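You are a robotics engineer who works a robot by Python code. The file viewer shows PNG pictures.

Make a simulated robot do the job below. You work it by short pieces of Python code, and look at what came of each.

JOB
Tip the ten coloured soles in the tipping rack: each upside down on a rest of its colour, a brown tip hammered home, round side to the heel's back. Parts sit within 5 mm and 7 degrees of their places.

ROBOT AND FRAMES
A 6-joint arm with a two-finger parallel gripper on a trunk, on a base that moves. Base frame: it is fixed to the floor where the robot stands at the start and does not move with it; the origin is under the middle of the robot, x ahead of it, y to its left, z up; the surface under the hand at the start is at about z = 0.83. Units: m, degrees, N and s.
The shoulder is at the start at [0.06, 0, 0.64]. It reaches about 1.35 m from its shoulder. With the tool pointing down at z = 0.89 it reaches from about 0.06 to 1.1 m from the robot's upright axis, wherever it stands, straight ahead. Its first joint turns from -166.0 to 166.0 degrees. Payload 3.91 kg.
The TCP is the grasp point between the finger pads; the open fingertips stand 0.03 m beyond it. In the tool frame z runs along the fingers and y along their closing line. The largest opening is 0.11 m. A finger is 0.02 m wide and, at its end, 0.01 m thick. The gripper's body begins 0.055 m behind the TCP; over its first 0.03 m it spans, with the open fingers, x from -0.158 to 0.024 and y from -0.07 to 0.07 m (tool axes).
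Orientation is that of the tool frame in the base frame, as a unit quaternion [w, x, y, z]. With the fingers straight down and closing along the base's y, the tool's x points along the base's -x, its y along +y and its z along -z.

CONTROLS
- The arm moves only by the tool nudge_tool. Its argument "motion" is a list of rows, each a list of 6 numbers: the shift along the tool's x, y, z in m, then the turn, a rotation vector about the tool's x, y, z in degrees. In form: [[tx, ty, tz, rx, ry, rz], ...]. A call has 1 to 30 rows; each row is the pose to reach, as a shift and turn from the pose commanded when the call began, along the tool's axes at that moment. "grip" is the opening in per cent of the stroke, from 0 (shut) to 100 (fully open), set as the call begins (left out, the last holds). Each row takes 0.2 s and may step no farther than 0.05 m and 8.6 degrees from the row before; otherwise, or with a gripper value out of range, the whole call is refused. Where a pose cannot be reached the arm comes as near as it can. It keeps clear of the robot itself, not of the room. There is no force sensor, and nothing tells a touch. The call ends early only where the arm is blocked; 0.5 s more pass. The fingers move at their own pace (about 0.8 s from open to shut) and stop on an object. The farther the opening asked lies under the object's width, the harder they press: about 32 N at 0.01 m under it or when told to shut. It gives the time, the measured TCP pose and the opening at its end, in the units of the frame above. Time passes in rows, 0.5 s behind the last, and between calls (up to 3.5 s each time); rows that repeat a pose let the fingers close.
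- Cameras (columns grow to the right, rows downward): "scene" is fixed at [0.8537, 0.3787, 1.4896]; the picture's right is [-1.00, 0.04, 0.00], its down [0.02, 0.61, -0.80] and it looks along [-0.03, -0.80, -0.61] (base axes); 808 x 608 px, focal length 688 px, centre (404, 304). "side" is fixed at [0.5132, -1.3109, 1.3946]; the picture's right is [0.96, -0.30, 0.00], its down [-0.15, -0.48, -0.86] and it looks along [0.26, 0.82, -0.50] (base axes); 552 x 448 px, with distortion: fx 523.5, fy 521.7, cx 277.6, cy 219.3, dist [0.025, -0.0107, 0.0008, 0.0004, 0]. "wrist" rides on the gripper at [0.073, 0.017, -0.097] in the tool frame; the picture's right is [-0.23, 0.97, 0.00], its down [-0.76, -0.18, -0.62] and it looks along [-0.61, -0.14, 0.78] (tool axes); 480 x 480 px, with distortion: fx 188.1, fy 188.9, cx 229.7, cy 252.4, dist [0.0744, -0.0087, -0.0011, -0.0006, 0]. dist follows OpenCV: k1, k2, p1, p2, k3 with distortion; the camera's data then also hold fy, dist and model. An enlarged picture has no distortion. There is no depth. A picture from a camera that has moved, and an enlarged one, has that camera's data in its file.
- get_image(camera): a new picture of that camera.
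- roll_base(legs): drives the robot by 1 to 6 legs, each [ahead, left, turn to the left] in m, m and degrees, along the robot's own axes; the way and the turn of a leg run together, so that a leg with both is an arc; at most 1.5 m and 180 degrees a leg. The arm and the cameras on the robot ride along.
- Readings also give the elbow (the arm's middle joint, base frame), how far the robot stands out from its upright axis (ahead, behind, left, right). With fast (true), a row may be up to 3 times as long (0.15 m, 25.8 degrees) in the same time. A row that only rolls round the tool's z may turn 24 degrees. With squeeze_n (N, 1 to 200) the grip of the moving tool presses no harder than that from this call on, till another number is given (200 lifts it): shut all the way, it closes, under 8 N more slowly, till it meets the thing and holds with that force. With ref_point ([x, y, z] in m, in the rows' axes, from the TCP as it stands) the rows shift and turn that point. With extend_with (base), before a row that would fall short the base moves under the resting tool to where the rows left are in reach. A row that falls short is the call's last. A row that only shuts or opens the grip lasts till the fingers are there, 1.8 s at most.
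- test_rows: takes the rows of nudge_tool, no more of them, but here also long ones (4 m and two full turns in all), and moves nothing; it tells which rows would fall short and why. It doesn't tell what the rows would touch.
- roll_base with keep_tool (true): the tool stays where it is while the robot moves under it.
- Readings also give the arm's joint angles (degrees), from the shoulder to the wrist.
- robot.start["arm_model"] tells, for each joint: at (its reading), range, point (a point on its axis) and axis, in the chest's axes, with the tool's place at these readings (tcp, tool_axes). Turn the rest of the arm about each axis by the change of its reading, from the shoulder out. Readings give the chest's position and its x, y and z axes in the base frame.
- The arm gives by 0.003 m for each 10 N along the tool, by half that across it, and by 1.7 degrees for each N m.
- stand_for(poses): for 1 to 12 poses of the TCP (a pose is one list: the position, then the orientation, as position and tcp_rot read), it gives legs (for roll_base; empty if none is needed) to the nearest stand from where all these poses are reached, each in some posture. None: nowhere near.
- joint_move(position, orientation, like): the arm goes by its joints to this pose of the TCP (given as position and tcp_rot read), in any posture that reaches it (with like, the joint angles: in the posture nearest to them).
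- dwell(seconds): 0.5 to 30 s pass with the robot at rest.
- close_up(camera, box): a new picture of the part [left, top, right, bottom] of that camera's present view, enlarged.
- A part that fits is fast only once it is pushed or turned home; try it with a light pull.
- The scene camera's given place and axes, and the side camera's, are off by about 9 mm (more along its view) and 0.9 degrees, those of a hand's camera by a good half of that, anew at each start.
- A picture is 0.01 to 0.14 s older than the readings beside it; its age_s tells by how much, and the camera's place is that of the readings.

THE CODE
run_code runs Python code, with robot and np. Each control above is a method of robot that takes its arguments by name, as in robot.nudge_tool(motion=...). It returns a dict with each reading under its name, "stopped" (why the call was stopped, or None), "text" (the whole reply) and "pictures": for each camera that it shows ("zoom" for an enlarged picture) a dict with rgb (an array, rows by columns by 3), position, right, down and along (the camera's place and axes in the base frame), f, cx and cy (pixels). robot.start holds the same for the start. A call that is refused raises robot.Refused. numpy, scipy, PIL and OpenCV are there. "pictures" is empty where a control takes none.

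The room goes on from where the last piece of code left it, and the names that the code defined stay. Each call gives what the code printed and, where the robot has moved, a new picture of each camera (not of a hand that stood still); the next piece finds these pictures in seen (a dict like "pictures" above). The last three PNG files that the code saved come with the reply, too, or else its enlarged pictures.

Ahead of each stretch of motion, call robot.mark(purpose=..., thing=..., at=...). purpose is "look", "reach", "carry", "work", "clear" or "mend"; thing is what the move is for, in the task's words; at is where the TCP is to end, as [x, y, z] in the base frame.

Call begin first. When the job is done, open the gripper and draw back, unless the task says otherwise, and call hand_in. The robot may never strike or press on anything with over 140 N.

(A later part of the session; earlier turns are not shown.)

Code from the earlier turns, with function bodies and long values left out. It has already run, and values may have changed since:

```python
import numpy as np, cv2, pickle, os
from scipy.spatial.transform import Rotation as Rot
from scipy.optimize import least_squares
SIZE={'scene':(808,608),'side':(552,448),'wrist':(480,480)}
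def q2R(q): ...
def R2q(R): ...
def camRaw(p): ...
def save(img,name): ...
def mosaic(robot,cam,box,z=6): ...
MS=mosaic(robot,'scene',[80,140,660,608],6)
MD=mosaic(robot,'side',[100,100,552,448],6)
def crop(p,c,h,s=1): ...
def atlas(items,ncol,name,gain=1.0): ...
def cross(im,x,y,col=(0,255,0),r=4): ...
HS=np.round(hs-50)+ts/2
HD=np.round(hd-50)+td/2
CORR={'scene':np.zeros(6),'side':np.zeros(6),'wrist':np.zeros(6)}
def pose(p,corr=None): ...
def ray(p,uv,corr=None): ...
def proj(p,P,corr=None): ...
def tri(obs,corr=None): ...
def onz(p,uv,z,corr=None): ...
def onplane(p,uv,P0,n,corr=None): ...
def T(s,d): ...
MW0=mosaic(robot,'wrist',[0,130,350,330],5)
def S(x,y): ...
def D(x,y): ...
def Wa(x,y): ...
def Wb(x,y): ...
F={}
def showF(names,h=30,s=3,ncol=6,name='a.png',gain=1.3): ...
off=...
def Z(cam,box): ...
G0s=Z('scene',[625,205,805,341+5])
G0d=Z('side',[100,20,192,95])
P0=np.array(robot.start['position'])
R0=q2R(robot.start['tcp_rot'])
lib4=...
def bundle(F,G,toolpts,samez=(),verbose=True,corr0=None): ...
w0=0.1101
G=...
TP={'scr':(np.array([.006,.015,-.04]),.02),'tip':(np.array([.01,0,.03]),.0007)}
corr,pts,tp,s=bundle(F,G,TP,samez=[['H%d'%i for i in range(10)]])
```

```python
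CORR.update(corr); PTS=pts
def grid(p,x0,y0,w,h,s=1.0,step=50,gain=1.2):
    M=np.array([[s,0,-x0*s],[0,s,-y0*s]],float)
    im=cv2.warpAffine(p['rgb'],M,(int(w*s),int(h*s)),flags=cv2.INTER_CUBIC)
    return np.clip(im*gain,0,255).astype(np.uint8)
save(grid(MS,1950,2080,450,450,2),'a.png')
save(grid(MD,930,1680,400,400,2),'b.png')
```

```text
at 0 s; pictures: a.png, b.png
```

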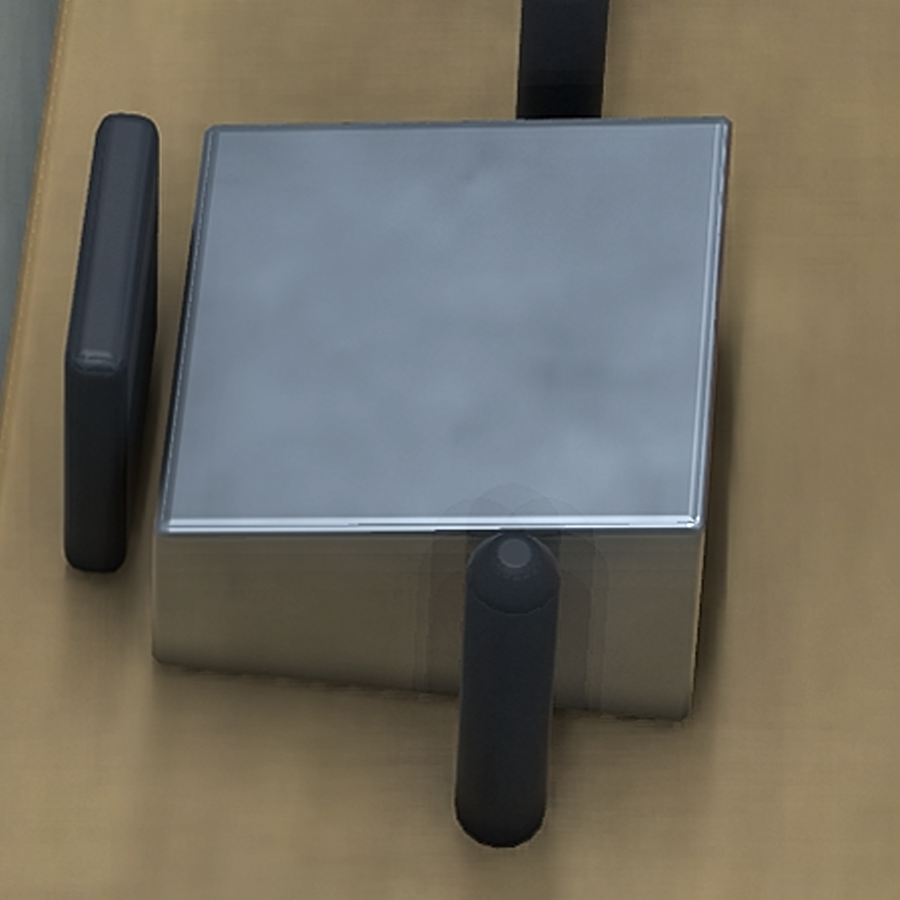

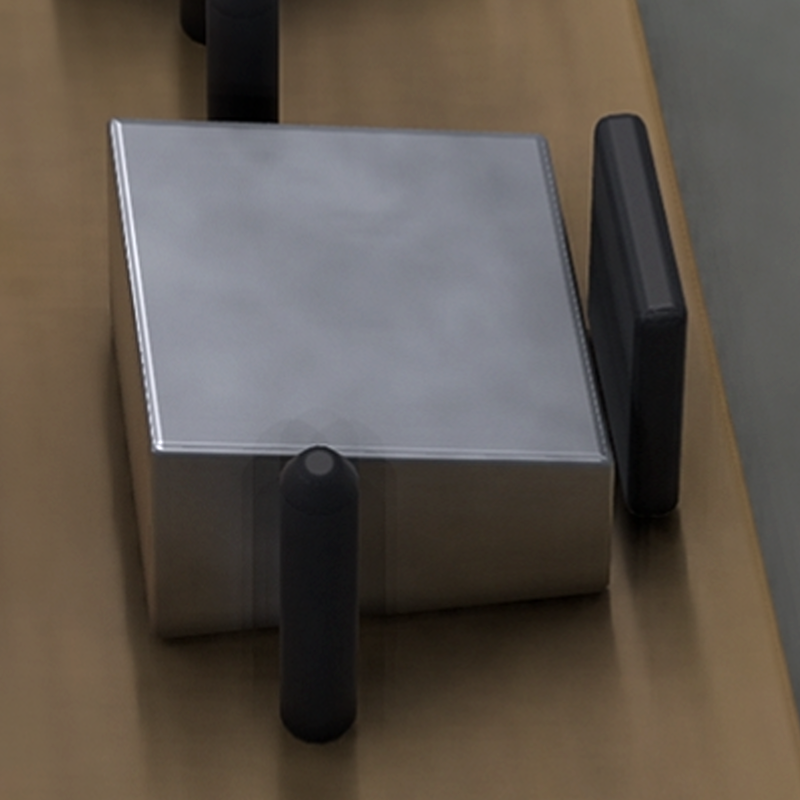

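```python
zb=0.8409
def a(x,y): return np.array([1950+x/2,2080+y/2])
def b(x,y): return np.array([930+x/2,1680+y/2])
def above(p,uv,B):
    t,d=ray(p,uv); s=((B-t)[:2]@d[:2])/(d[:2]@d[:2]); return t+s*d
A0f=onz(MS,a(690,722),zb); A0b=onz(MS,a(151,661),zb)
A9f=onz(MD,b(156,639),zb); A9b=onz(MD,b(609,592),zb)
print(A0f,A0b,A9f,A9b)
d=A0f-A9f; th=np.arctan2(d[1],d[0])-np.pi/2; print('th',np.degrees(th))
d=A0f-A9f
print(np.degrees(np.arctan2(*(A0b-A0f)[1::-1])),np.degrees(np.arctan2(*(A9b-A9f)[1::-1])))
TH=np.radians(-9.9); U=np.array([np.cos(TH),np.sin(TH),0]); V=np.array([-np.sin(TH),np.cos(TH),0]); EZ=np.array([0,0,1.])
def L(P): P=np.asarray(P); return np.stack([P@U,P@V,P[...,2]],-1)
def B(u,v,z): return u*U+v*V+z*EZ
for n in PTS: print(n,L(PTS[n]))
print('anvil0 base',L(A0f),L(A0b),'anvil9 base',L(A9f),L(A9b))
print('tops',L(onplane(MS,a(705,530),A0f,V)),L(onplane(MS,a(158,531),A0f,V)),L(onplane(MD,b(151,453),A9f,V)),L(onplane(MD,b(612,462),A9f,V)))
pb=onz(MS,a(501,812),zb); print('post0+',L(pb),L(above(MS,a(513,551),pb)))
pb=onz(MD,b(318,718),zb); print('post9-',L(pb),L(above(MD,b(319,461),pb)))
sb=onz(MS,a(125,574),zb); print('stop0',L(sb),L(onz(MS,a(64,567),zb)),L(above(MS,a(126,365),sb)))
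sb=onz(MD,b(626,518),zb); print('stop9',L(sb),L(onz(MD,b(678,513),zb)),L(above(MD,b(637,314),sb)))
save(grid(MS,2800,1800,500,900,1),'a.png')
save(grid(MD,200,1450,400,638,1.4),'b.png')
```

```text
[ 0.7772 -0.0422  0.8409] [ 0.8244 -0.0506  0.8409] [ 0.6284 -0.8972  0.8409] [ 0.675  -0.9055  0.8409]
th -9.867654724675042
-10.077265529979858 -10.083189886370873
H0 [0.9327 0.0978 0.8731]
H1 [1.1211 0.0257 0.8729]
H2 [ 0.9327 -0.049   0.8729]
H3 [ 1.1212 -0.1217  0.873 ]
H4 [ 0.9328 -0.197   0.873 ]
H5 [ 1.1211 -0.2699  0.873 ]
H6 [ 0.9327 -0.3425  0.873 ]
H7 [ 1.1211 -0.4165  0.873 ]
H8 [ 0.9327 -0.488   0.873 ]
H9 [ 1.121  -0.5628  0.8729]
rackF [0.5988 0.1215 0.8409]
rackB [0.8374 0.1223 0.8409]
piv [ 0.9983 -0.6448  0.8325]
a0f- [0.7731 0.0495 0.8708]
a0f+ [0.7731 0.0927 0.8709]
toe1+ [0.906  0.0485 0.8252]
toe1- [0.9066 0.005  0.8252]
toe3+ [ 0.9061 -0.0968  0.8253]
toe3- [ 0.9063 -0.1401  0.8255]
anvil0 base [0.7728 0.092  0.8409] [0.8208 0.0919 0.8409] anvil9 base [ 0.7733 -0.7758  0.8409] [ 0.8206 -0.776   0.8409]
tops [0.7729 0.092  0.8695] [0.8203 0.092  0.8607] [ 0.7731 -0.7758  0.8695] [ 0.8205 -0.7758  0.8609]
post0+ [0.7887 0.103  0.8409] [0.789  0.103  0.8795]
post9- [ 0.7887 -0.7872  0.8409] [ 0.7887 -0.7872  0.8799]
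stop0 [0.8241 0.0834 0.8409] [0.8296 0.0833 0.8409] [0.8242 0.0834 0.8719]
stop9 [ 0.824  -0.7672  0.8409] [ 0.8295 -0.7672  0.8409] [ 0.8242 -0.7672  0.8724]
at 0 s; pictures: a.png, b.png
```

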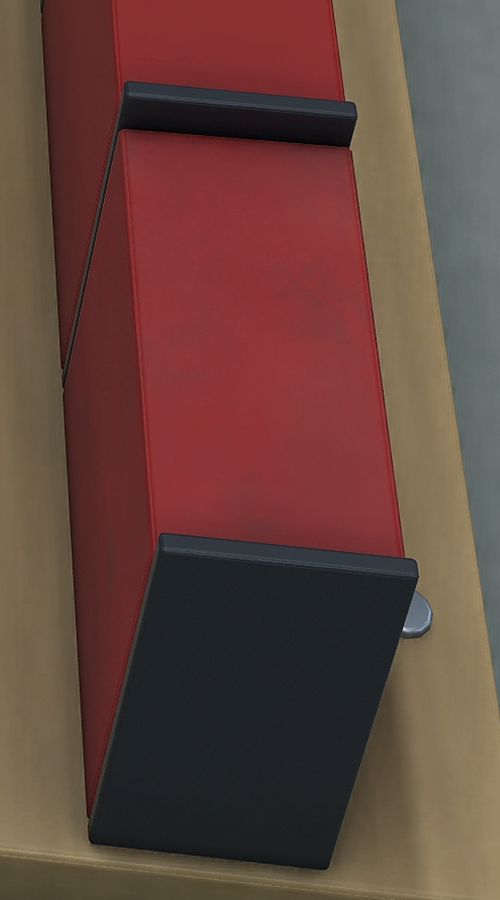

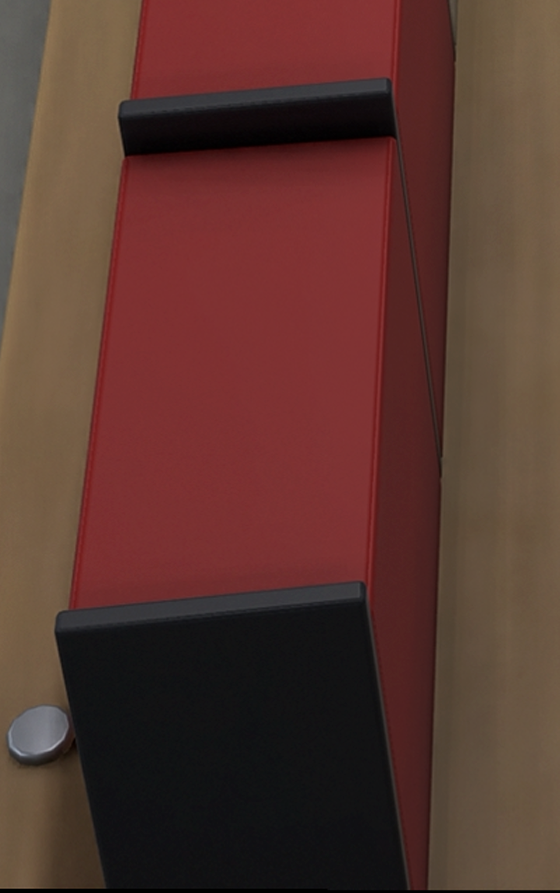

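```python
def a(x,y): return np.array([2800+x,1800+y])
p1=onz(MS,a(88,843),zb); p2=onz(MS,a(328,870),zb); print(L(p1),L(p2),L(onplane(MS,a(159,550),p1,V)),L(onplane(MS,a(419,578),p1,V)))
q=onz(MS,a(63,388),zb); print(L(q),L(onplane(MS,a(119,130),p1,U)),L(onplane(MS,a(126,84),p1,U)))
# rectified side profile of the soles: warp onto vertical planes
def rect(p,O,e1,e2,r1,r2,res=0.00025):
    s=np.arange(r1[0],r1[1],res); t=np.arange(r2[0],r2[1],res)
    Pp=np.asarray(O)[None,None]+s[None,:,None]*e1+t[:,None,None]*e2
    uv=proj(p,Pp).astype(np.float32)
    return cv2.remap(p['rgb'],uv[...,0],uv[...,1],cv2.INTER_CUBIC)
save(grid(MS,200,2040,1420,560,0.75),'a.png')
save(grid(MD,1040,200,700,300,1.5),'b.png')
save(grid(MD,1340,1050,1000,360,1.05),'c.png')
```

```text
[0.671  0.1181 0.8409] [0.6312 0.118  0.8409] [0.6712 0.1181 0.9246] [0.6313 0.1181 0.9245]
[0.6707 0.0256 0.8409] [0.671  0.0274 0.9167] [0.671  0.0252 0.9264]
at 0 s; pictures: a.png, b.png, c.png
```

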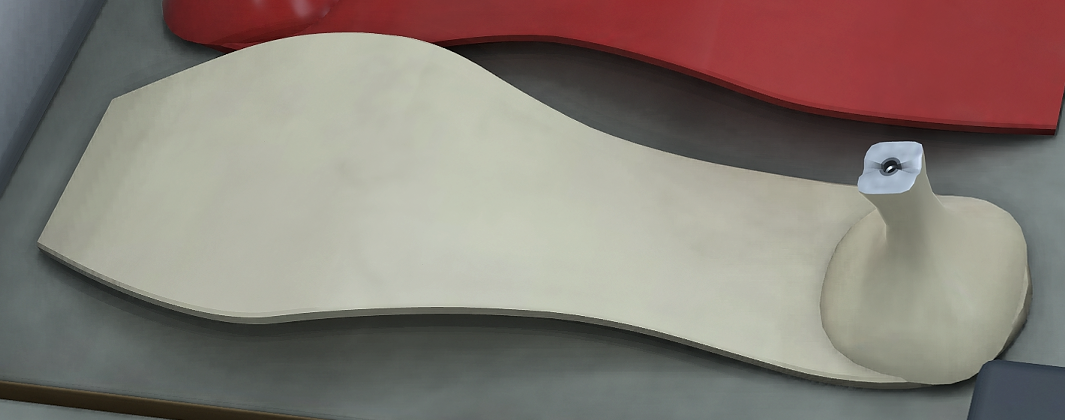

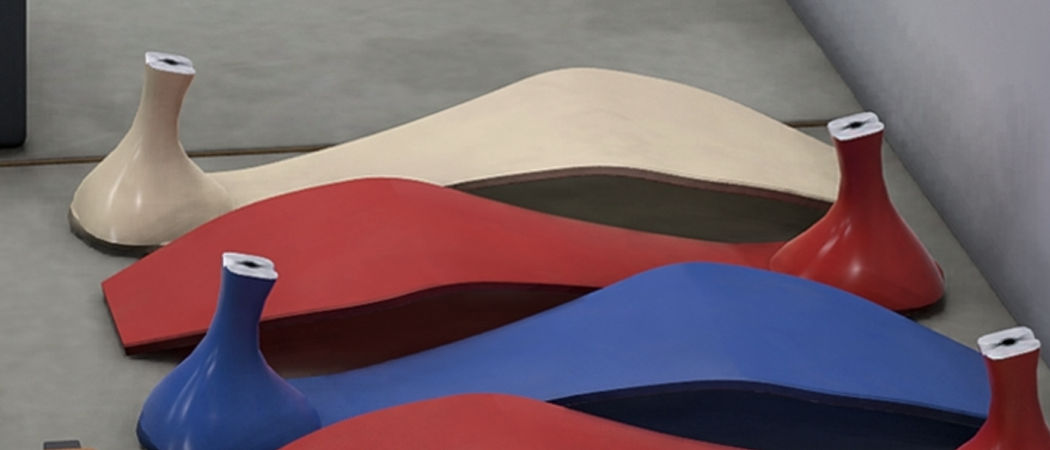

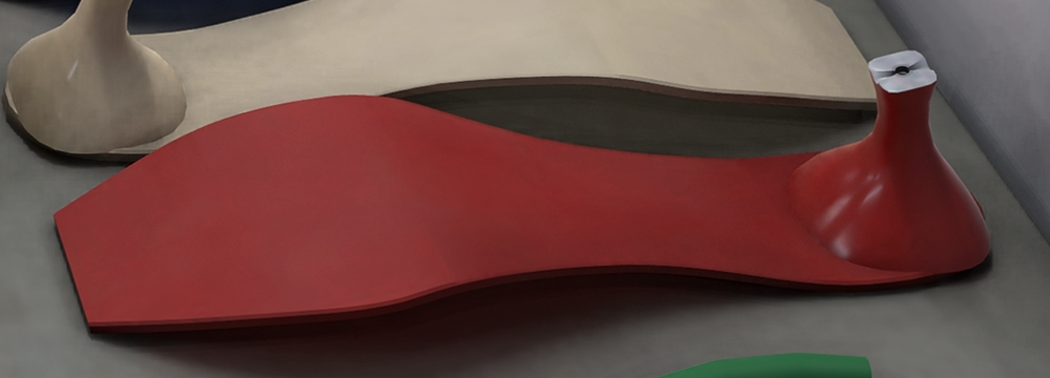

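```python
from scipy.interpolate import PchipInterpolator as PC
def dense(pl,n=600):
    pl=np.array(pl,float); s=np.r_[0,np.cumsum(np.linalg.norm(np.diff(pl,axis=0),axis=1))]
    return PC(s,pl)(np.linspace(0,s[-1],n))
def match(p1,c1,p2,c2):
    out=[]; c2=dense(c2)
    rs=[ray(p2,u) for u in c2]; D2=np.array([r[1] for r in rs]); t2=rs[0][0]
    for u in c1:
        t,d=ray(p1,u); n=np.cross(d,t2-t); n/=np.linalg.norm(n); e=D2@n
        k=np.where(e[:-1]*e[1:]<0)[0]
        if len(k)==1: out.append(L(tri([(p1,u),(p2,c2[k[0]])])[0]))
    return np.array(out)
sa=lambda l:np.array(l)/.75+[200,2040]; sb=lambda l:np.array(l)/1.5+[1040,200]
far=sa([(112,100),(170,77),(230,53),(290,37),(350,32),(400,36),(440,46),(480,66),(520,90),(560,112),(600,130),(650,146),(700,159),(760,171),(820,181),(857,185)])
near=sa([(38,241),(80,264),(130,287),(180,305),(230,316),(280,316),(340,311),(400,308),(460,307),(520,310),(580,316),(640,328),(700,343),(760,360),(820,375),(870,381),(920,383)])
e1=match(MS,near,MD,sb([(225,170),(280,160),(340,143),(400,125),(460,104),(520,82),(560,70),(600,68),(650,75),(700,89),(760,113),(830,146)]))
e2=match(MS,far,MD,sb([(450,185),(500,176),(560,169),(610,167),(660,172),(720,181),(780,190),(830,198)]))
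print(e1); print(e2)
print(L(onz(MS,far[0],0.8252)),L(onz(MS,near[0],0.8252)))
print('heel back',L(onz(MS,sa([1032,295]),0.8225)))
```

```text
[[1.1311 0.1213 0.8325]
 [1.113  0.1297 0.839 ]
 [1.0968 0.1357 0.8437]
 [1.0827 0.1386 0.8465]
 [1.0703 0.1382 0.8482]
 [1.0567 0.1354 0.8486]
 [1.044  0.1316 0.8464]
 [1.0313 0.128  0.8438]
 [1.0181 0.1252 0.8408]
 [1.0047 0.1231 0.8377]
 [0.9907 0.1224 0.8343]
 [0.9766 0.1223 0.8307]
 [0.9623 0.123  0.8277]]
[[1.1175 0.0608 0.837 ]
 [1.1019 0.0573 0.8415]
 [1.0854 0.0566 0.8453]
 [1.0713 0.0579 0.8476]
 [1.0598 0.0603 0.8486]
 [1.0482 0.064  0.8472]
 [1.0369 0.0681 0.845 ]
 [1.0258 0.0714 0.8424]
 [1.0152 0.0736 0.8399]]
[1.1479 0.0703 0.8252] [1.1481 0.1121 0.8252]
heel back [0.9028 0.0947 0.8225]
at 0 s; pictures: none, as the robot has not moved
```

```python
zt=0.8215
for uv in[(30,848),(200,535),(457,45)]: print('back edge scene',L(onz(MS,np.array(uv)*3.,zt)))
for uv in[(571,0),(900,455),(1060,672)]: print('back edge side',L(onz(MD,np.array(uv)*2.5,zt)))
for uv in[(1040,77),(1110,400),(1155,620)]: print('front edge scene',L(onz(MS,np.array(uv)*3.,zt)))
for uv in[(120,85),(3,600)]: print('front edge side',L(onz(MD,np.array(uv)*2.5,zt)))
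print('end',L(onz(MS,np.array((700,54))*3.,zt)))
Gs=Z('scene',[490,40,808,350]); Gd=Z('side',[80,0,240,100])
save(Gs['rgb']*1.5,'a.png'); save(cv2.resize(Gd['rgb'],None,fx=1.6,fy=1.6,interpolation=cv2.INTER_CUBIC)*1.5,'b.png')
save(grid(MS,1250,30,1000,450,1),'c.png')
```

```text
back edge scene [1.1618 0.1489 0.8215]
back edge scene [ 1.1597 -0.0835  0.8215]
back edge scene [ 1.1629 -0.8246  0.8215]
back edge side [1.1698 0.583  0.8215]
back edge side [ 1.1696 -0.5118  0.8215]
back edge side [ 1.1714 -0.7212  0.8215]
front edge scene [ 0.539  -0.8239  0.8215]
front edge scene [ 0.5381 -0.3002  0.8215]
front edge scene [ 0.5393 -0.0871  0.8215]
front edge side [0.5354 0.3166 0.8215]
front edge side [ 0.5382 -0.5825  0.8215]
end [ 0.8972 -0.8346  0.8215]
at 0 s; pictures: a.png, b.png, c.png
```

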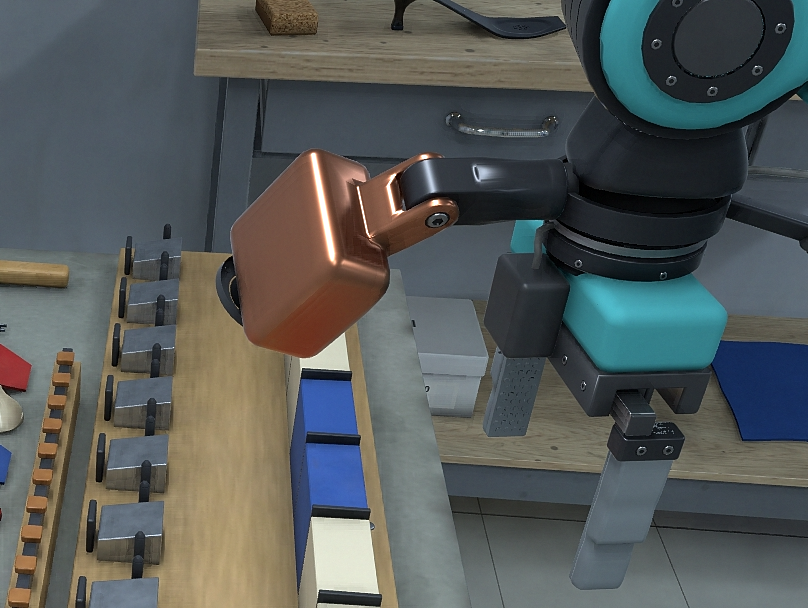

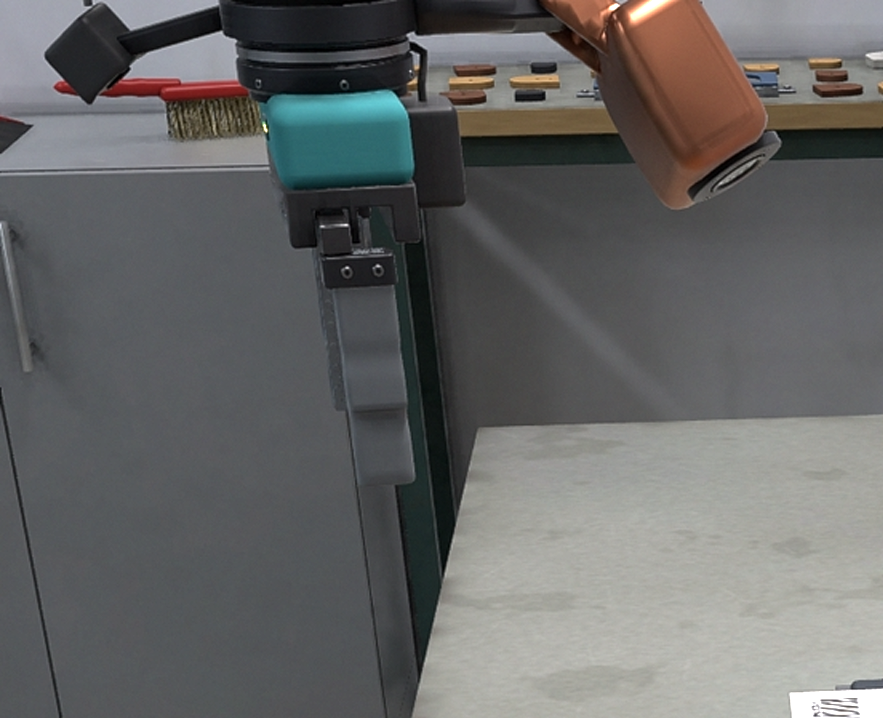

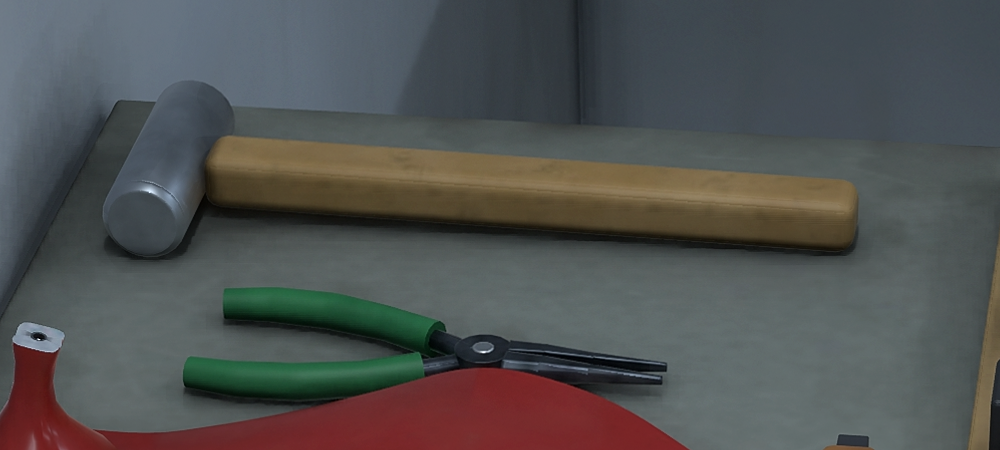

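```python
def tool(P): return (P-P0)@R0
gd=lambda x,y: np.array([x,y])/1.6
print('copper bottom',tri([(Gs,(303,357)),(Gd,gd(682,208))]))
for n,uv,y in[('cop bottom',(682,208),0),('cop lens tip',(781,143),0),('cop top',(700,0),0),('cop back',(602,80),0),('cam bottom',(90,103),0.017),('cam out',(45,55),0.017),('cam top',(100,3),0.017),('blk bottom',(465,205),-0.015),('rail',(292,247),-0.05),('rail',(419,241),-0.05),('step',(380,407),-0.07),('ftip',(385,484),-0.063),('mount',(360,287),-0.07)]:
    print(n,tool(onplane(Gd,gd(*uv),P0+R0@np.array([0,y,0]),R0[:,1])))
for n,uv,x in[('railcorner +y bottom',(598,416),-0.024),('teal',(590,362),-0.024)]:
    print(n,tool(onplane(Gs,uv,P0+R0@np.array([x,0,0]),R0[:,0])))
for n,uv in[('finger outer step',(722,536)),('a',(815,436)),('b',(862,438)),('tip',(735,352))]: print(n,tool(onplane(MW0,(uv[0]+875,uv[1]),P0+R0@np.array([.01,0,0]),R0[:,0])))
for uv in[(720,528),(652,630),(603,657),(520,790),(410,942)]: print(tool(onplane(MW0,uv,P0+R0@np.array([.01,0,0]),R0[:,0])))
# heel profile of sole 0 and 8 on the vertical mid plane
im1=rect(MD,B(0.9327,L(PTS['H8'])[1],0.873),U,-EZ,(-.04,.04),(-.012,.058),0.00016)
im2=rect(MD,B(1.1211,L(PTS['H9'])[1],0.873),U,-EZ,(-.04,.04),(-.012,.058),0.00016)
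atlas([im1,im2],2,'a.png',1.3)
```

```text
copper bottom (array([ 0.708 , -0.1308,  1.1841]), [np.float64(0.0005617006600719878), np.float64(0.0005617006600718022)])
cop bottom [-0.1282  0.     -0.0511]
cop lens tip [-0.1687  0.     -0.0732]
cop top [-0.1403  0.     -0.1254]
cop back [-0.101   0.     -0.0988]
cam bottom [ 0.0853  0.017  -0.096 ]
cam out [ 0.0982  0.017  -0.1129]
cam top [ 0.0762  0.017  -0.1297]
blk bottom [-0.0438 -0.015  -0.0591]
rail [ 0.0226 -0.05   -0.054 ]
rail [-0.0226 -0.05   -0.0536]
step [-0.0004 -0.07    0.0001]
ftip [ 0.0008 -0.063   0.0301]
mount [ 0.0015 -0.07   -0.0427]
railcorner +y bottom [-0.024   0.0644 -0.0615]
teal [-0.024   0.0467 -0.0758]
finger outer step [ 0.01    0.0499 -0.0115]
a [0.01   0.065  0.0032]
b [0.01   0.069  0.0011]
tip [0.01   0.0648 0.026 ]
[ 0.01   -0.0643  0.0289]
[ 0.01   -0.0648  0.0048]
[ 0.01   -0.07    0.0007]
[ 0.01   -0.0689 -0.0219]
[ 0.01   -0.0699 -0.0405]
at 0 s; pictures: a.png
```

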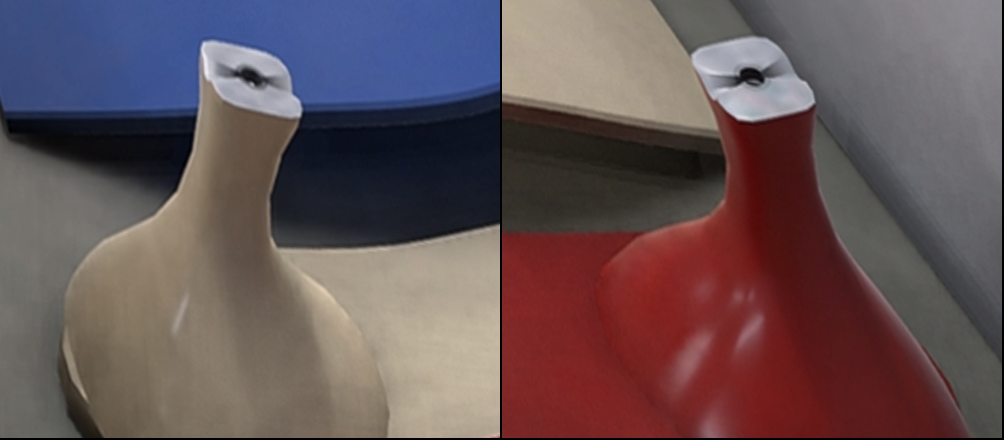

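```python
tS=np.array([(651,406),(658,373),(664,342),(670,312),(676,284),(681,257),(686,232),(690,208),(694,185),(698,163)])*3.
tD=np.array([(436,203),(440,221),(446,240),(452,260),(458,282),(465,305),(472,329),(479,355),(487,382),(495,410)])*2.5
T0=[]
for i in range(10):
    P,e=tri([(MS,tS[i]),(MD,tD[i])]); T0.append(P); print(i,L(P),round(e[0],4))
it=[rect(MS,P,U,-V,(-.014,.014),(-.014,.014),0.00014) for P in T0]+[rect(MD,P,U,-V,(-.014,.014),(-.014,.014),0.00014) for P in T0]
a12=np.radians(12)
it+=[rect(MS,PTS['H%d'%i],U*np.cos(a12)+(-1 if i%2==0 else 1)*EZ*np.sin(a12),-V,(-.014,.014),(-.014,.014),0.00014) for i in range(5)]
atlas(it,5,'a.png',1.5)
```

```text
0 [ 0.868  -0.1804  0.883 ] 0.0
1 [ 0.8673 -0.2159  0.8829] 0.0003
2 [ 0.8675 -0.2515  0.8827] 0.0001
3 [ 0.8675 -0.2876  0.8828] 0.0001
4 [ 0.8672 -0.3239  0.8824] 0.0002
5 [ 0.8674 -0.3603  0.8823] 0.0003
6 [ 0.8673 -0.396   0.8822] 0.0004
7 [ 0.8674 -0.4319  0.882 ] 0.0001
8 [ 0.8676 -0.4675  0.8823] 0.0002
9 [ 0.8675 -0.5026  0.8829] 0.0003
at 0 s; pictures: a.png
```

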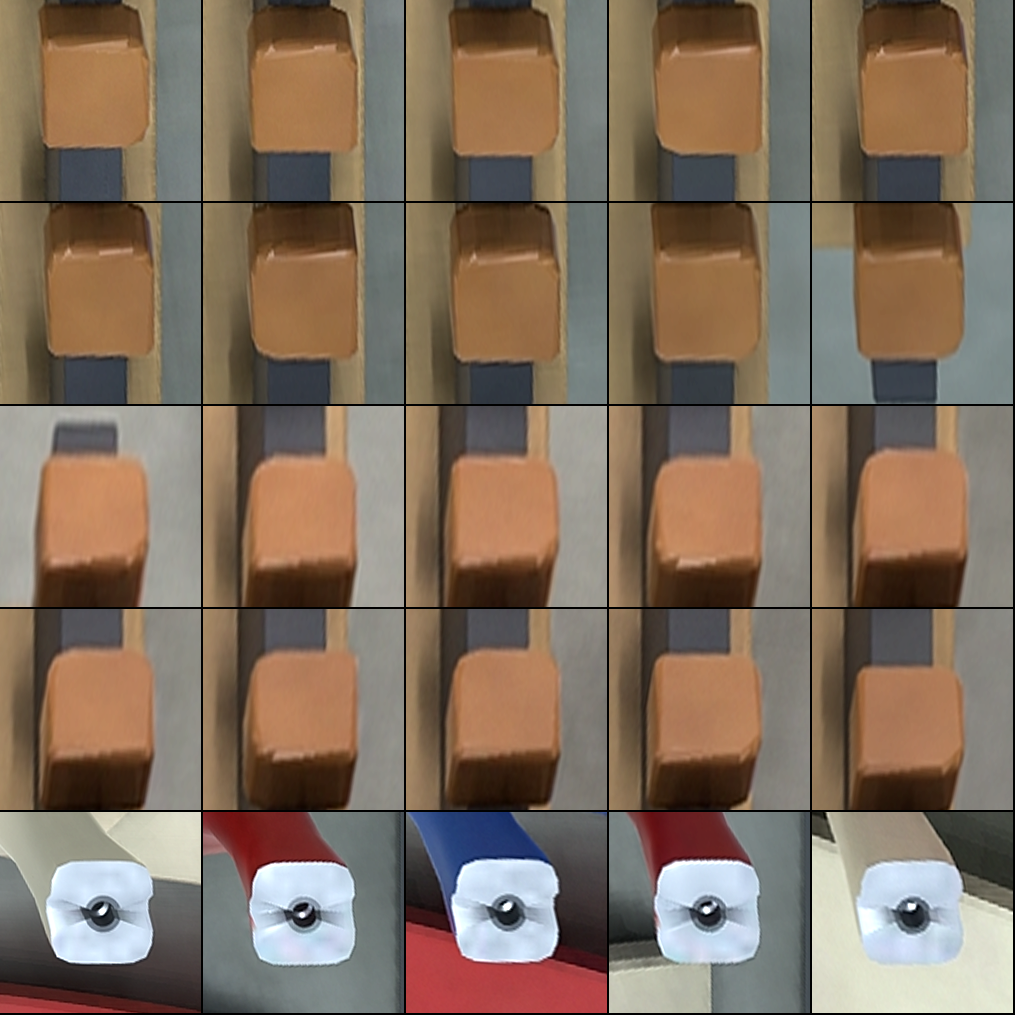

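```python
save(grid(MD,1480,1540,1232,480,0.85),'a.png')
Gw=Z('scene',[560,0,808,187]); save(Gw['rgb']*1.5,'b.png')
for n,s_,d_ in[('printer corner top (+u,-v)',(503,841),(422,57)),('printer (-u,-v)',(727,865),(327,58))]:
    P,e=tri([S(*s_),D(*d_)]); print(n,L(P),e)
print(tool(onplane(Gs,(598,416),P0+R0@np.array([0,0,-.054]),R0[:,2])),tool(onplane(Gs,(690,413),P0+R0@np.array([0,0,-.054]),R0[:,2])))
print(robot.start['arm_model'])
```

```text
printer corner top (+u,-v) [0.8962 0.1599 0.8983] [np.float64(0.00012699248848834234), np.float64(0.00012699248848833245)]
printer (-u,-v) [0.7888 0.1611 0.9016] [np.float64(0.0005570273065564962), np.float64(0.0005570273065567447)]
[-0.0176  0.0532 -0.054 ] [ 0.0207  0.0531 -0.054 ]
{'at': [13.78, -5.14, 0.0, 89.08, 0.02, 95.98, -13.78], 'range': [[-164.0, 164.0], [-84.0, 118.0], [0.0, 0.0], [2.0, 147.0], [-164.0, 164.0], [-115.0, 115.0], [-172.0, 172.0]], 'point': [[-0.0012, 0.0002, -0.1493], [-0.0016, 0.0002, 0.0007], [-0.0175, 0.0041, 0.1778], [-0.0099, 0.0021, 0.5952], [0.1543, -0.0381, 0.6601], [0.5136, -0.1263, 0.7003], [0.5139, -0.1263, 0.6303]], 'axis': [[0.0025, -0.0004, -1.0], [0.2382, 0.9712, 0.0002], [0.0, 0.0, 0.0], [0.2382, 0.9712, 0.0002], [0.9655, -0.2368, 0.108], [0.2381, 0.9712, 0.0006], [0.0039, -0.0004, -1.0]], 'slides': [False, False, False, False, False, False, False], 'tcp': [0.5144, -0.1263, 0.4953], 'tool_axes': [[-1.0, 0.0, -0.0039], [0.0, 1.0, -0.0004], [0.0039, -0.0004, -1.0]]}
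at 0 s; pictures: a.png, b.png
```

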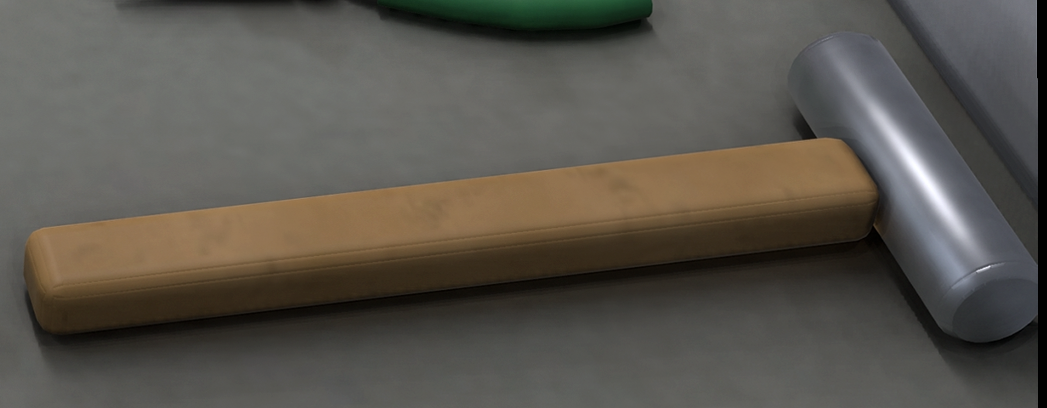

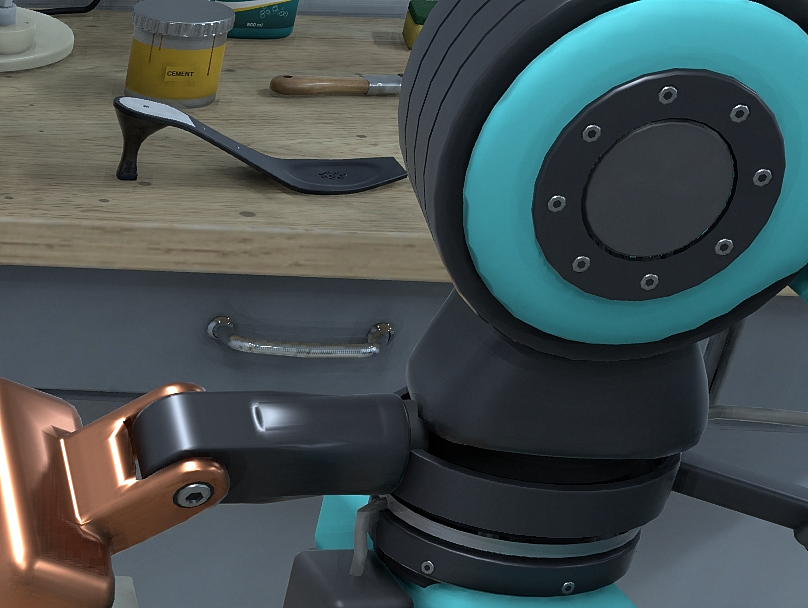

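```python
hd_=lambda x,y: np.array([1480+x/.85,1540+y/.85]); hs_=lambda x,y: np.array([1250+x,30+y])
zc=0.8215+0.0135
print('face -v',L(onz(MD,hd_(996,308),zc)),'face +v',L(onz(MS,hs_(141,226),zc)))
print('face widths',L(onplane(MS,hs_(103,222),onz(MS,hs_(141,226),zc),V)),L(onplane(MS,hs_(181,226),onz(MS,hs_(141,226),zc),V)),L(onplane(MS,hs_(148,181),onz(MS,hs_(141,226),zc),V)),L(onplane(MS,hs_(143,257),onz(MS,hs_(141,226),zc),V)))
for s_,d_ in[((852,181),(50,286)),((225,137),(868,192)),((852,207),(34,230)),((215,160),(835,138))]:
    P,e=tri([(MS,hs_(*s_)),(MD,hd_(*d_))]); print(L(P),e[0])
print('handle bottom',L(onz(MS,hs_(845,249),.8215)),L(onz(MD,hd_(55,334),.8215)),L(onz(MS,hs_(220,207),.826)),L(onz(MD,hd_(862,240),.826)))
# wrist housing
ax=np.array([0.2381,0.9712,0]); C6=P0+np.array([0,0,.205])
t,d=ray(Gw,(660,190)); P,e=None,None
A=np.array([d,-ax]).T; s_=np.linalg.lstsq(A,C6-t,rcond=None)[0]; print('housing half len',s_, np.linalg.norm(A@s_-(C6-t)))
Cf=C6+ax*s_[1]; print('radius',np.linalg.norm(onplane(Gw,(465,215),Cf-ax*.005,ax)-Cf),np.linalg.norm(onplane(Gw,(650,360),Cf-ax*.012,ax)-Cf+ax*.012))
lib5=r'''
AM=robot.start['arm_model']; QA=np.array(AM['at']); PT=np.array(AM['point']); AX=np.array(AM['axis']); RNG=np.array(AM['range'])
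JI=[0,1,3,4,5,6]
TA=np.array(AM['tool_axes']).T
def fk(q,chest):
    Pc,Rc=chest; R=np.eye(3); t=np.zeros(3); pts=[]; axs=[]
    for j in JI:
        a=AX[j]/np.linalg.norm(AX[j]); pts.append(Pc+Rc@(R@PT[j]+t)); axs.append(Rc@R@a)
        Rj=Rot.from_rotvec(a*np.radians(q[j]-QA[j])).as_matrix()
        t=t+R@(PT[j]-Rj@PT[j]); R=R@Rj
    return Pc+Rc@(R@np.array(AM['tcp'])+t), Rc@R@TA, np.array(pts), np.array(axs)
def ik(P,R,q0,chest,it=40):
    q=np.array(q0,float)
    for _ in range(it):
        p,r,pts,axs=fk(q,chest)
        e=np.r_[P-p,Rot.from_matrix(R@r.T).as_rotvec()]
        if np.abs(e).max()<1e-5: break
        J=np.vstack([np.cross(axs,p-pts).T,axs.T])
        dq=np.linalg.solve(J.T@J+1e-6*np.eye(6),J.T@e); m=np.abs(dq).max()
        if m>0.3: dq*=0.3/m
        q[JI]+=np.degrees(dq)
    return q,np.abs(e).max()
def margin(q): return float(np.min(np.minimum(q-RNG[:,0],RNG[:,1]-q)[JI]))
def chest_of(r): return np.array(r['chest position']),np.array(r['chest axes']).T
def chest_at(u,v,hd):
    Rz=Rot.from_euler('z',hd,degrees=True).as_matrix()
    return B(u,v,0)+Rz@np.array([0.06,0,0.64]),Rz
def Rtool(yaw,lean=0,side=0):
    """yaw: direction of the copper box in the rack frame (0=+u); lean: fingers point toward +u by lean; side: toward +v"""
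    R=Rot.from_euler('z',np.degrees(TH)+yaw,degrees=True).as_matrix()@np.diag([-1.,1,-1])
    return Rot.from_rotvec(U*np.radians(side)).as_matrix()@Rot.from_rotvec(-V*np.radians(lean)).as_matrix()@R
'''
open('lib5.py','w').write(lib5); exec(lib5)
print(fk(robot.start['joint angles'],chest_of(robot.start))[:2]); print(Rtool(0,10,0)[:,2],Rtool(0,0,10)[:,2])
```

```text
face -v [ 1.1271 -0.7907  0.835 ] face +v [ 1.1266 -0.708   0.835 ]
face widths [ 1.1397 -0.708   0.8357] [ 1.1126 -0.708   0.8359] [ 1.1227 -0.708   0.852 ] [ 1.1269 -0.708   0.8233]
[ 0.8897 -0.759   0.8406] 0.00014589726558806787
[ 1.108 -0.759  0.844] 0.00010958406079192506
[ 0.889  -0.7412  0.8402] 0.001224775495379345
[ 1.1079 -0.7412  0.8444] 0.00028636888031464004
handle bottom [ 0.8903 -0.7458  0.8215] [ 0.8927 -0.7587  0.8215] [ 1.1074 -0.7419  0.826 ] [ 1.1103 -0.7596  0.826 ]
housing half len [0.5518 0.0459] 0.0007913861009698575
radius 0.03800551226381214 0.0427526186831111
(array([ 0.578 , -0.1272,  1.1326]), array([[-1.,  0., -0.],
       [ 0.,  1., -0.],
       [ 0., -0., -1.]]))
[ 0.1711 -0.0299 -0.9848] [ 0.0299  0.1711 -0.9848]
at 0 s; pictures: none, as the robot has not moved
```

```python
ch=chest_at(0.17,-0.34,0)
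q0=np.array(robot.start['joint angles'])
RV=[0.0705-0.09162*i for i in range(10)]
def chk(P,R,yaw):
    q=q0.copy(); q[6]=-yaw; q,e=ik(P,R,q,ch); return q.round(0),round(margin(q)),e<1e-4
for i in (0,1,8,9):
    for yaw in(90,-90):
        print(i,yaw,chk(PTS['H%d'%i]+[0,0,.014],Rtool(yaw,-12 if i%2==0 else 12),yaw))
for i in (0,4,9):
    for yaw in(90,-90,0): print('R',i,yaw,chk(B(.803,RV[i],.93),Rtool(yaw),yaw))
print(B(.17,-.34,0))
p=robot.start['pictures']['scene']; p['cam']='scene'
print('other bench leg/floor',L(onz(p,(640,300),0)),L(onz(p,(800,313),0)))
```

```text
0 90 (array([-20.,  28.,   0.,  73.,   6.,  90., -61.]), 25, np.True_)
0 -90 (array([-20.,  28.,   0.,  73.,   6.,  90., 119.]), 25, np.True_)
1 90 (array([-13.,  35.,   0.,  62.,  -5.,  72., -66.]), 43, np.True_)
1 -90 (array([-13.,  35.,   0.,  62.,  -5.,  72., 114.]), 43, np.True_)
8 90 (array([  22.,   18.,    0.,   88.,   -3.,   86., -101.]), 29, np.True_)
8 -90 (array([22., 18.,  0., 88., -3., 86., 78.]), 29, np.True_)
9 90 (array([  25.,   30.,    0.,   70.,    3.,   69., -106.]), 46, np.True_)
9 -90 (array([25., 30.,  0., 70.,  3., 69., 74.]), 46, np.True_)
R 0 90 (array([-25.,  11.,   0.,  92.,   0.,  77., -55.]), 38, np.True_)
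R 0 -90 (array([-25.,  11.,   0.,  92.,   0.,  77., 125.]), 38, np.True_)
R 0 0 (array([-25.,  11.,   0.,  92.,   0.,  77.,  35.]), 38, np.True_)
R 4 90 (array([  7.,  -1.,   0., 106.,   0.,  75., -87.]), 40, np.True_)
R 4 -90 (array([  7.,  -1.,   0., 106.,   0.,  75.,  93.]), 40, np.True_)
R 4 0 (array([  7.,  -1.,   0., 106.,   0.,  75.,   3.]), 40, np.True_)
R 9 90 (array([  46.,   12.,    0.,   90.,   -0.,   77., -126.]), 38, np.True_)
R 9 -90 (array([46., 12.,  0., 90., -0., 77., 54.]), 38, np.True_)
R 9 0 (array([ 46.,  12.,   0.,  90.,  -0.,  77., -36.]), 38, np.True_)
[ 0.109  -0.3642  0.    ]
other bench leg/floor [ 0.1939 -1.5356  0.    ] [-0.3486 -1.5266  0.    ]
at 0 s; pictures: none, as the robot has not moved
```

```python
robot.mark(purpose='reach',thing='soles',at=[0.688,-0.493,1.1325])
r=robot.roll_base(legs=[[0.107,-0.365,0]])
print(r['text'])
LAST=r
```

```text
time_s: 2.5
position: [0.6867, -0.4892, 1.1309]
tcp_rot: [-0.001, 0.0, 1.0, 0.0]
grip_width: 0.1101
joint angles: [13.8, -5.1, 0.0, 89.1, 0.0, 96.0, -13.8]
elbow: [0.1603, -0.3603, 1.2357]
robot x, y, heading: [0.107, -0.3666, -0.2]
stands out: [0.74, 0.305, 0.305, 0.305]
chest position: [0.1686, -0.3625, 0.6394]
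chest axes: [[1.0, 0.0002, -0.0024], [-0.0002, 1.0, 0.0002], [0.0024, -0.0002, 1.0]]
at 2 s; pictures: scene, wrist, side
```

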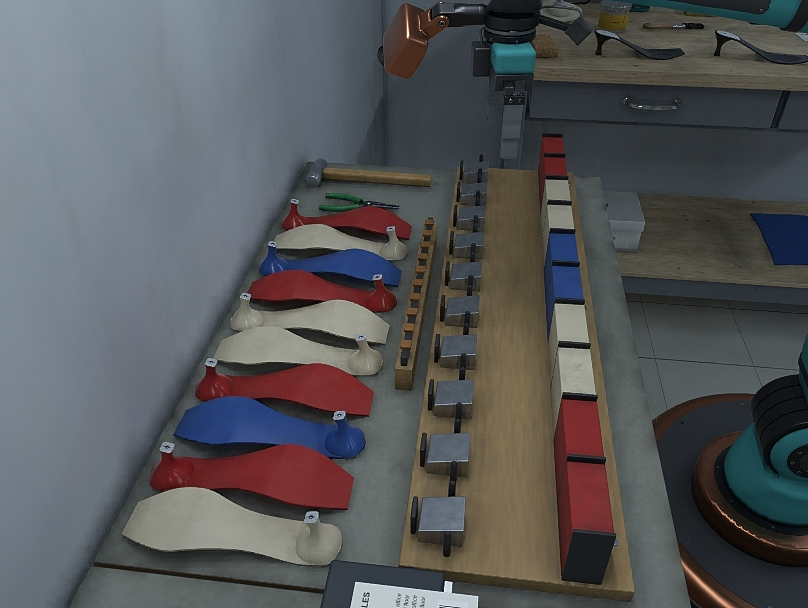

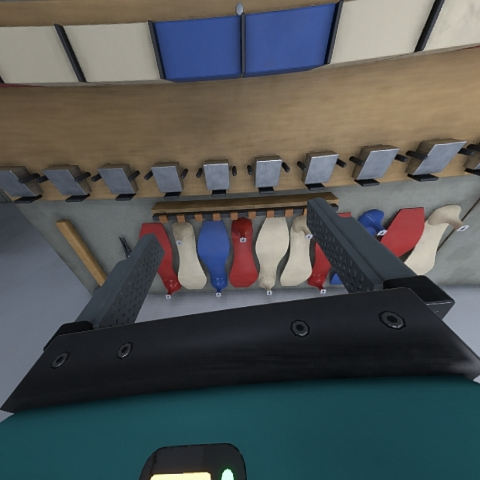

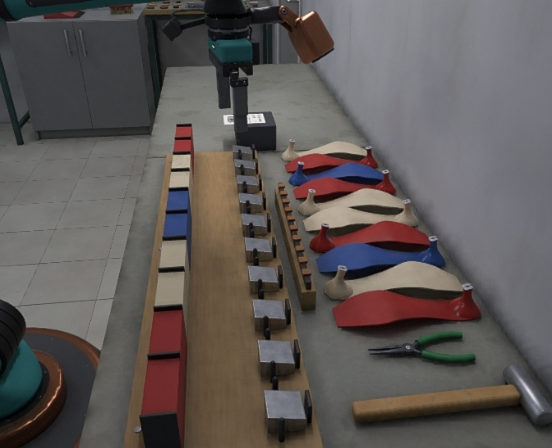

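```python
P1=np.array(LAST['position']); R1=q2R(LAST['tcp_rot'])
MW1=mosaic(robot,'wrist',[140,190,480,310],6)
def Z3(cam,P,z=6,ref=None):
    p=dict(robot.start['pictures'][cam]) if ref is None else dict(ref); p['cam']=cam
    W,H=SIZE[cam]; uv=proj(p,P)
    if 'dist' in p:
        x=(uv[0]-p['cx'])/p['f']; y=(uv[1]-p['cy'])/p['f']; r2=x*x+y*y; k=1+p['dist'][0]*r2+p['dist'][1]*r2*r2
        uv=np.array([p['cx']+p['f']*x*k,p['cy']+p['f']*y*k])
    w,h=W/z,H/z; x0=min(max(uv[0]-w/2,0),W-w); y0=min(max(uv[1]-h/2,0),H-h)
    return Z(cam,[x0,y0,x0+w,y0+h])
G1s=Z3('scene',P1+[0,.06,.03]); G1d=Z3('side',P1+[0,-.06,.03])
it=[]
for p,sy in((G1s,1),(G1d,-1)):
    c=proj(p,P1+R1@np.array([0,sy*(.055+tp['scr'][1]),tp['scr'][2]])); im,x0,y0=crop(p,c,50,4); im=im.copy()
    for sx in(-1,1):
        q=proj(p,P1+R1@np.array([sx*tp['scr'][0],sy*(.055+tp['scr'][1]),tp['scr'][2]])); cross(im,(q[0]-x0)*4,(q[1]-y0)*4); print(q,x0,y0)
    it.append(im)
atlas(it,2,'a.png',1.8)
im=MW1['rgb'].copy()
for i in range(10): cross(im,*proj(MW1,PTS['H%d'%i]))
save(im[:,:1100],'b.png'); save(im[:,1100:],'c.png')
```

```text
[395.2179 237.5219] 373 187
[449.7834 236.2877] 373 187
[306.2352 165.9662] 234 118
[262.4131 169.6187] 234 118
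at 2 s; pictures: a.png, b.png, c.png
```

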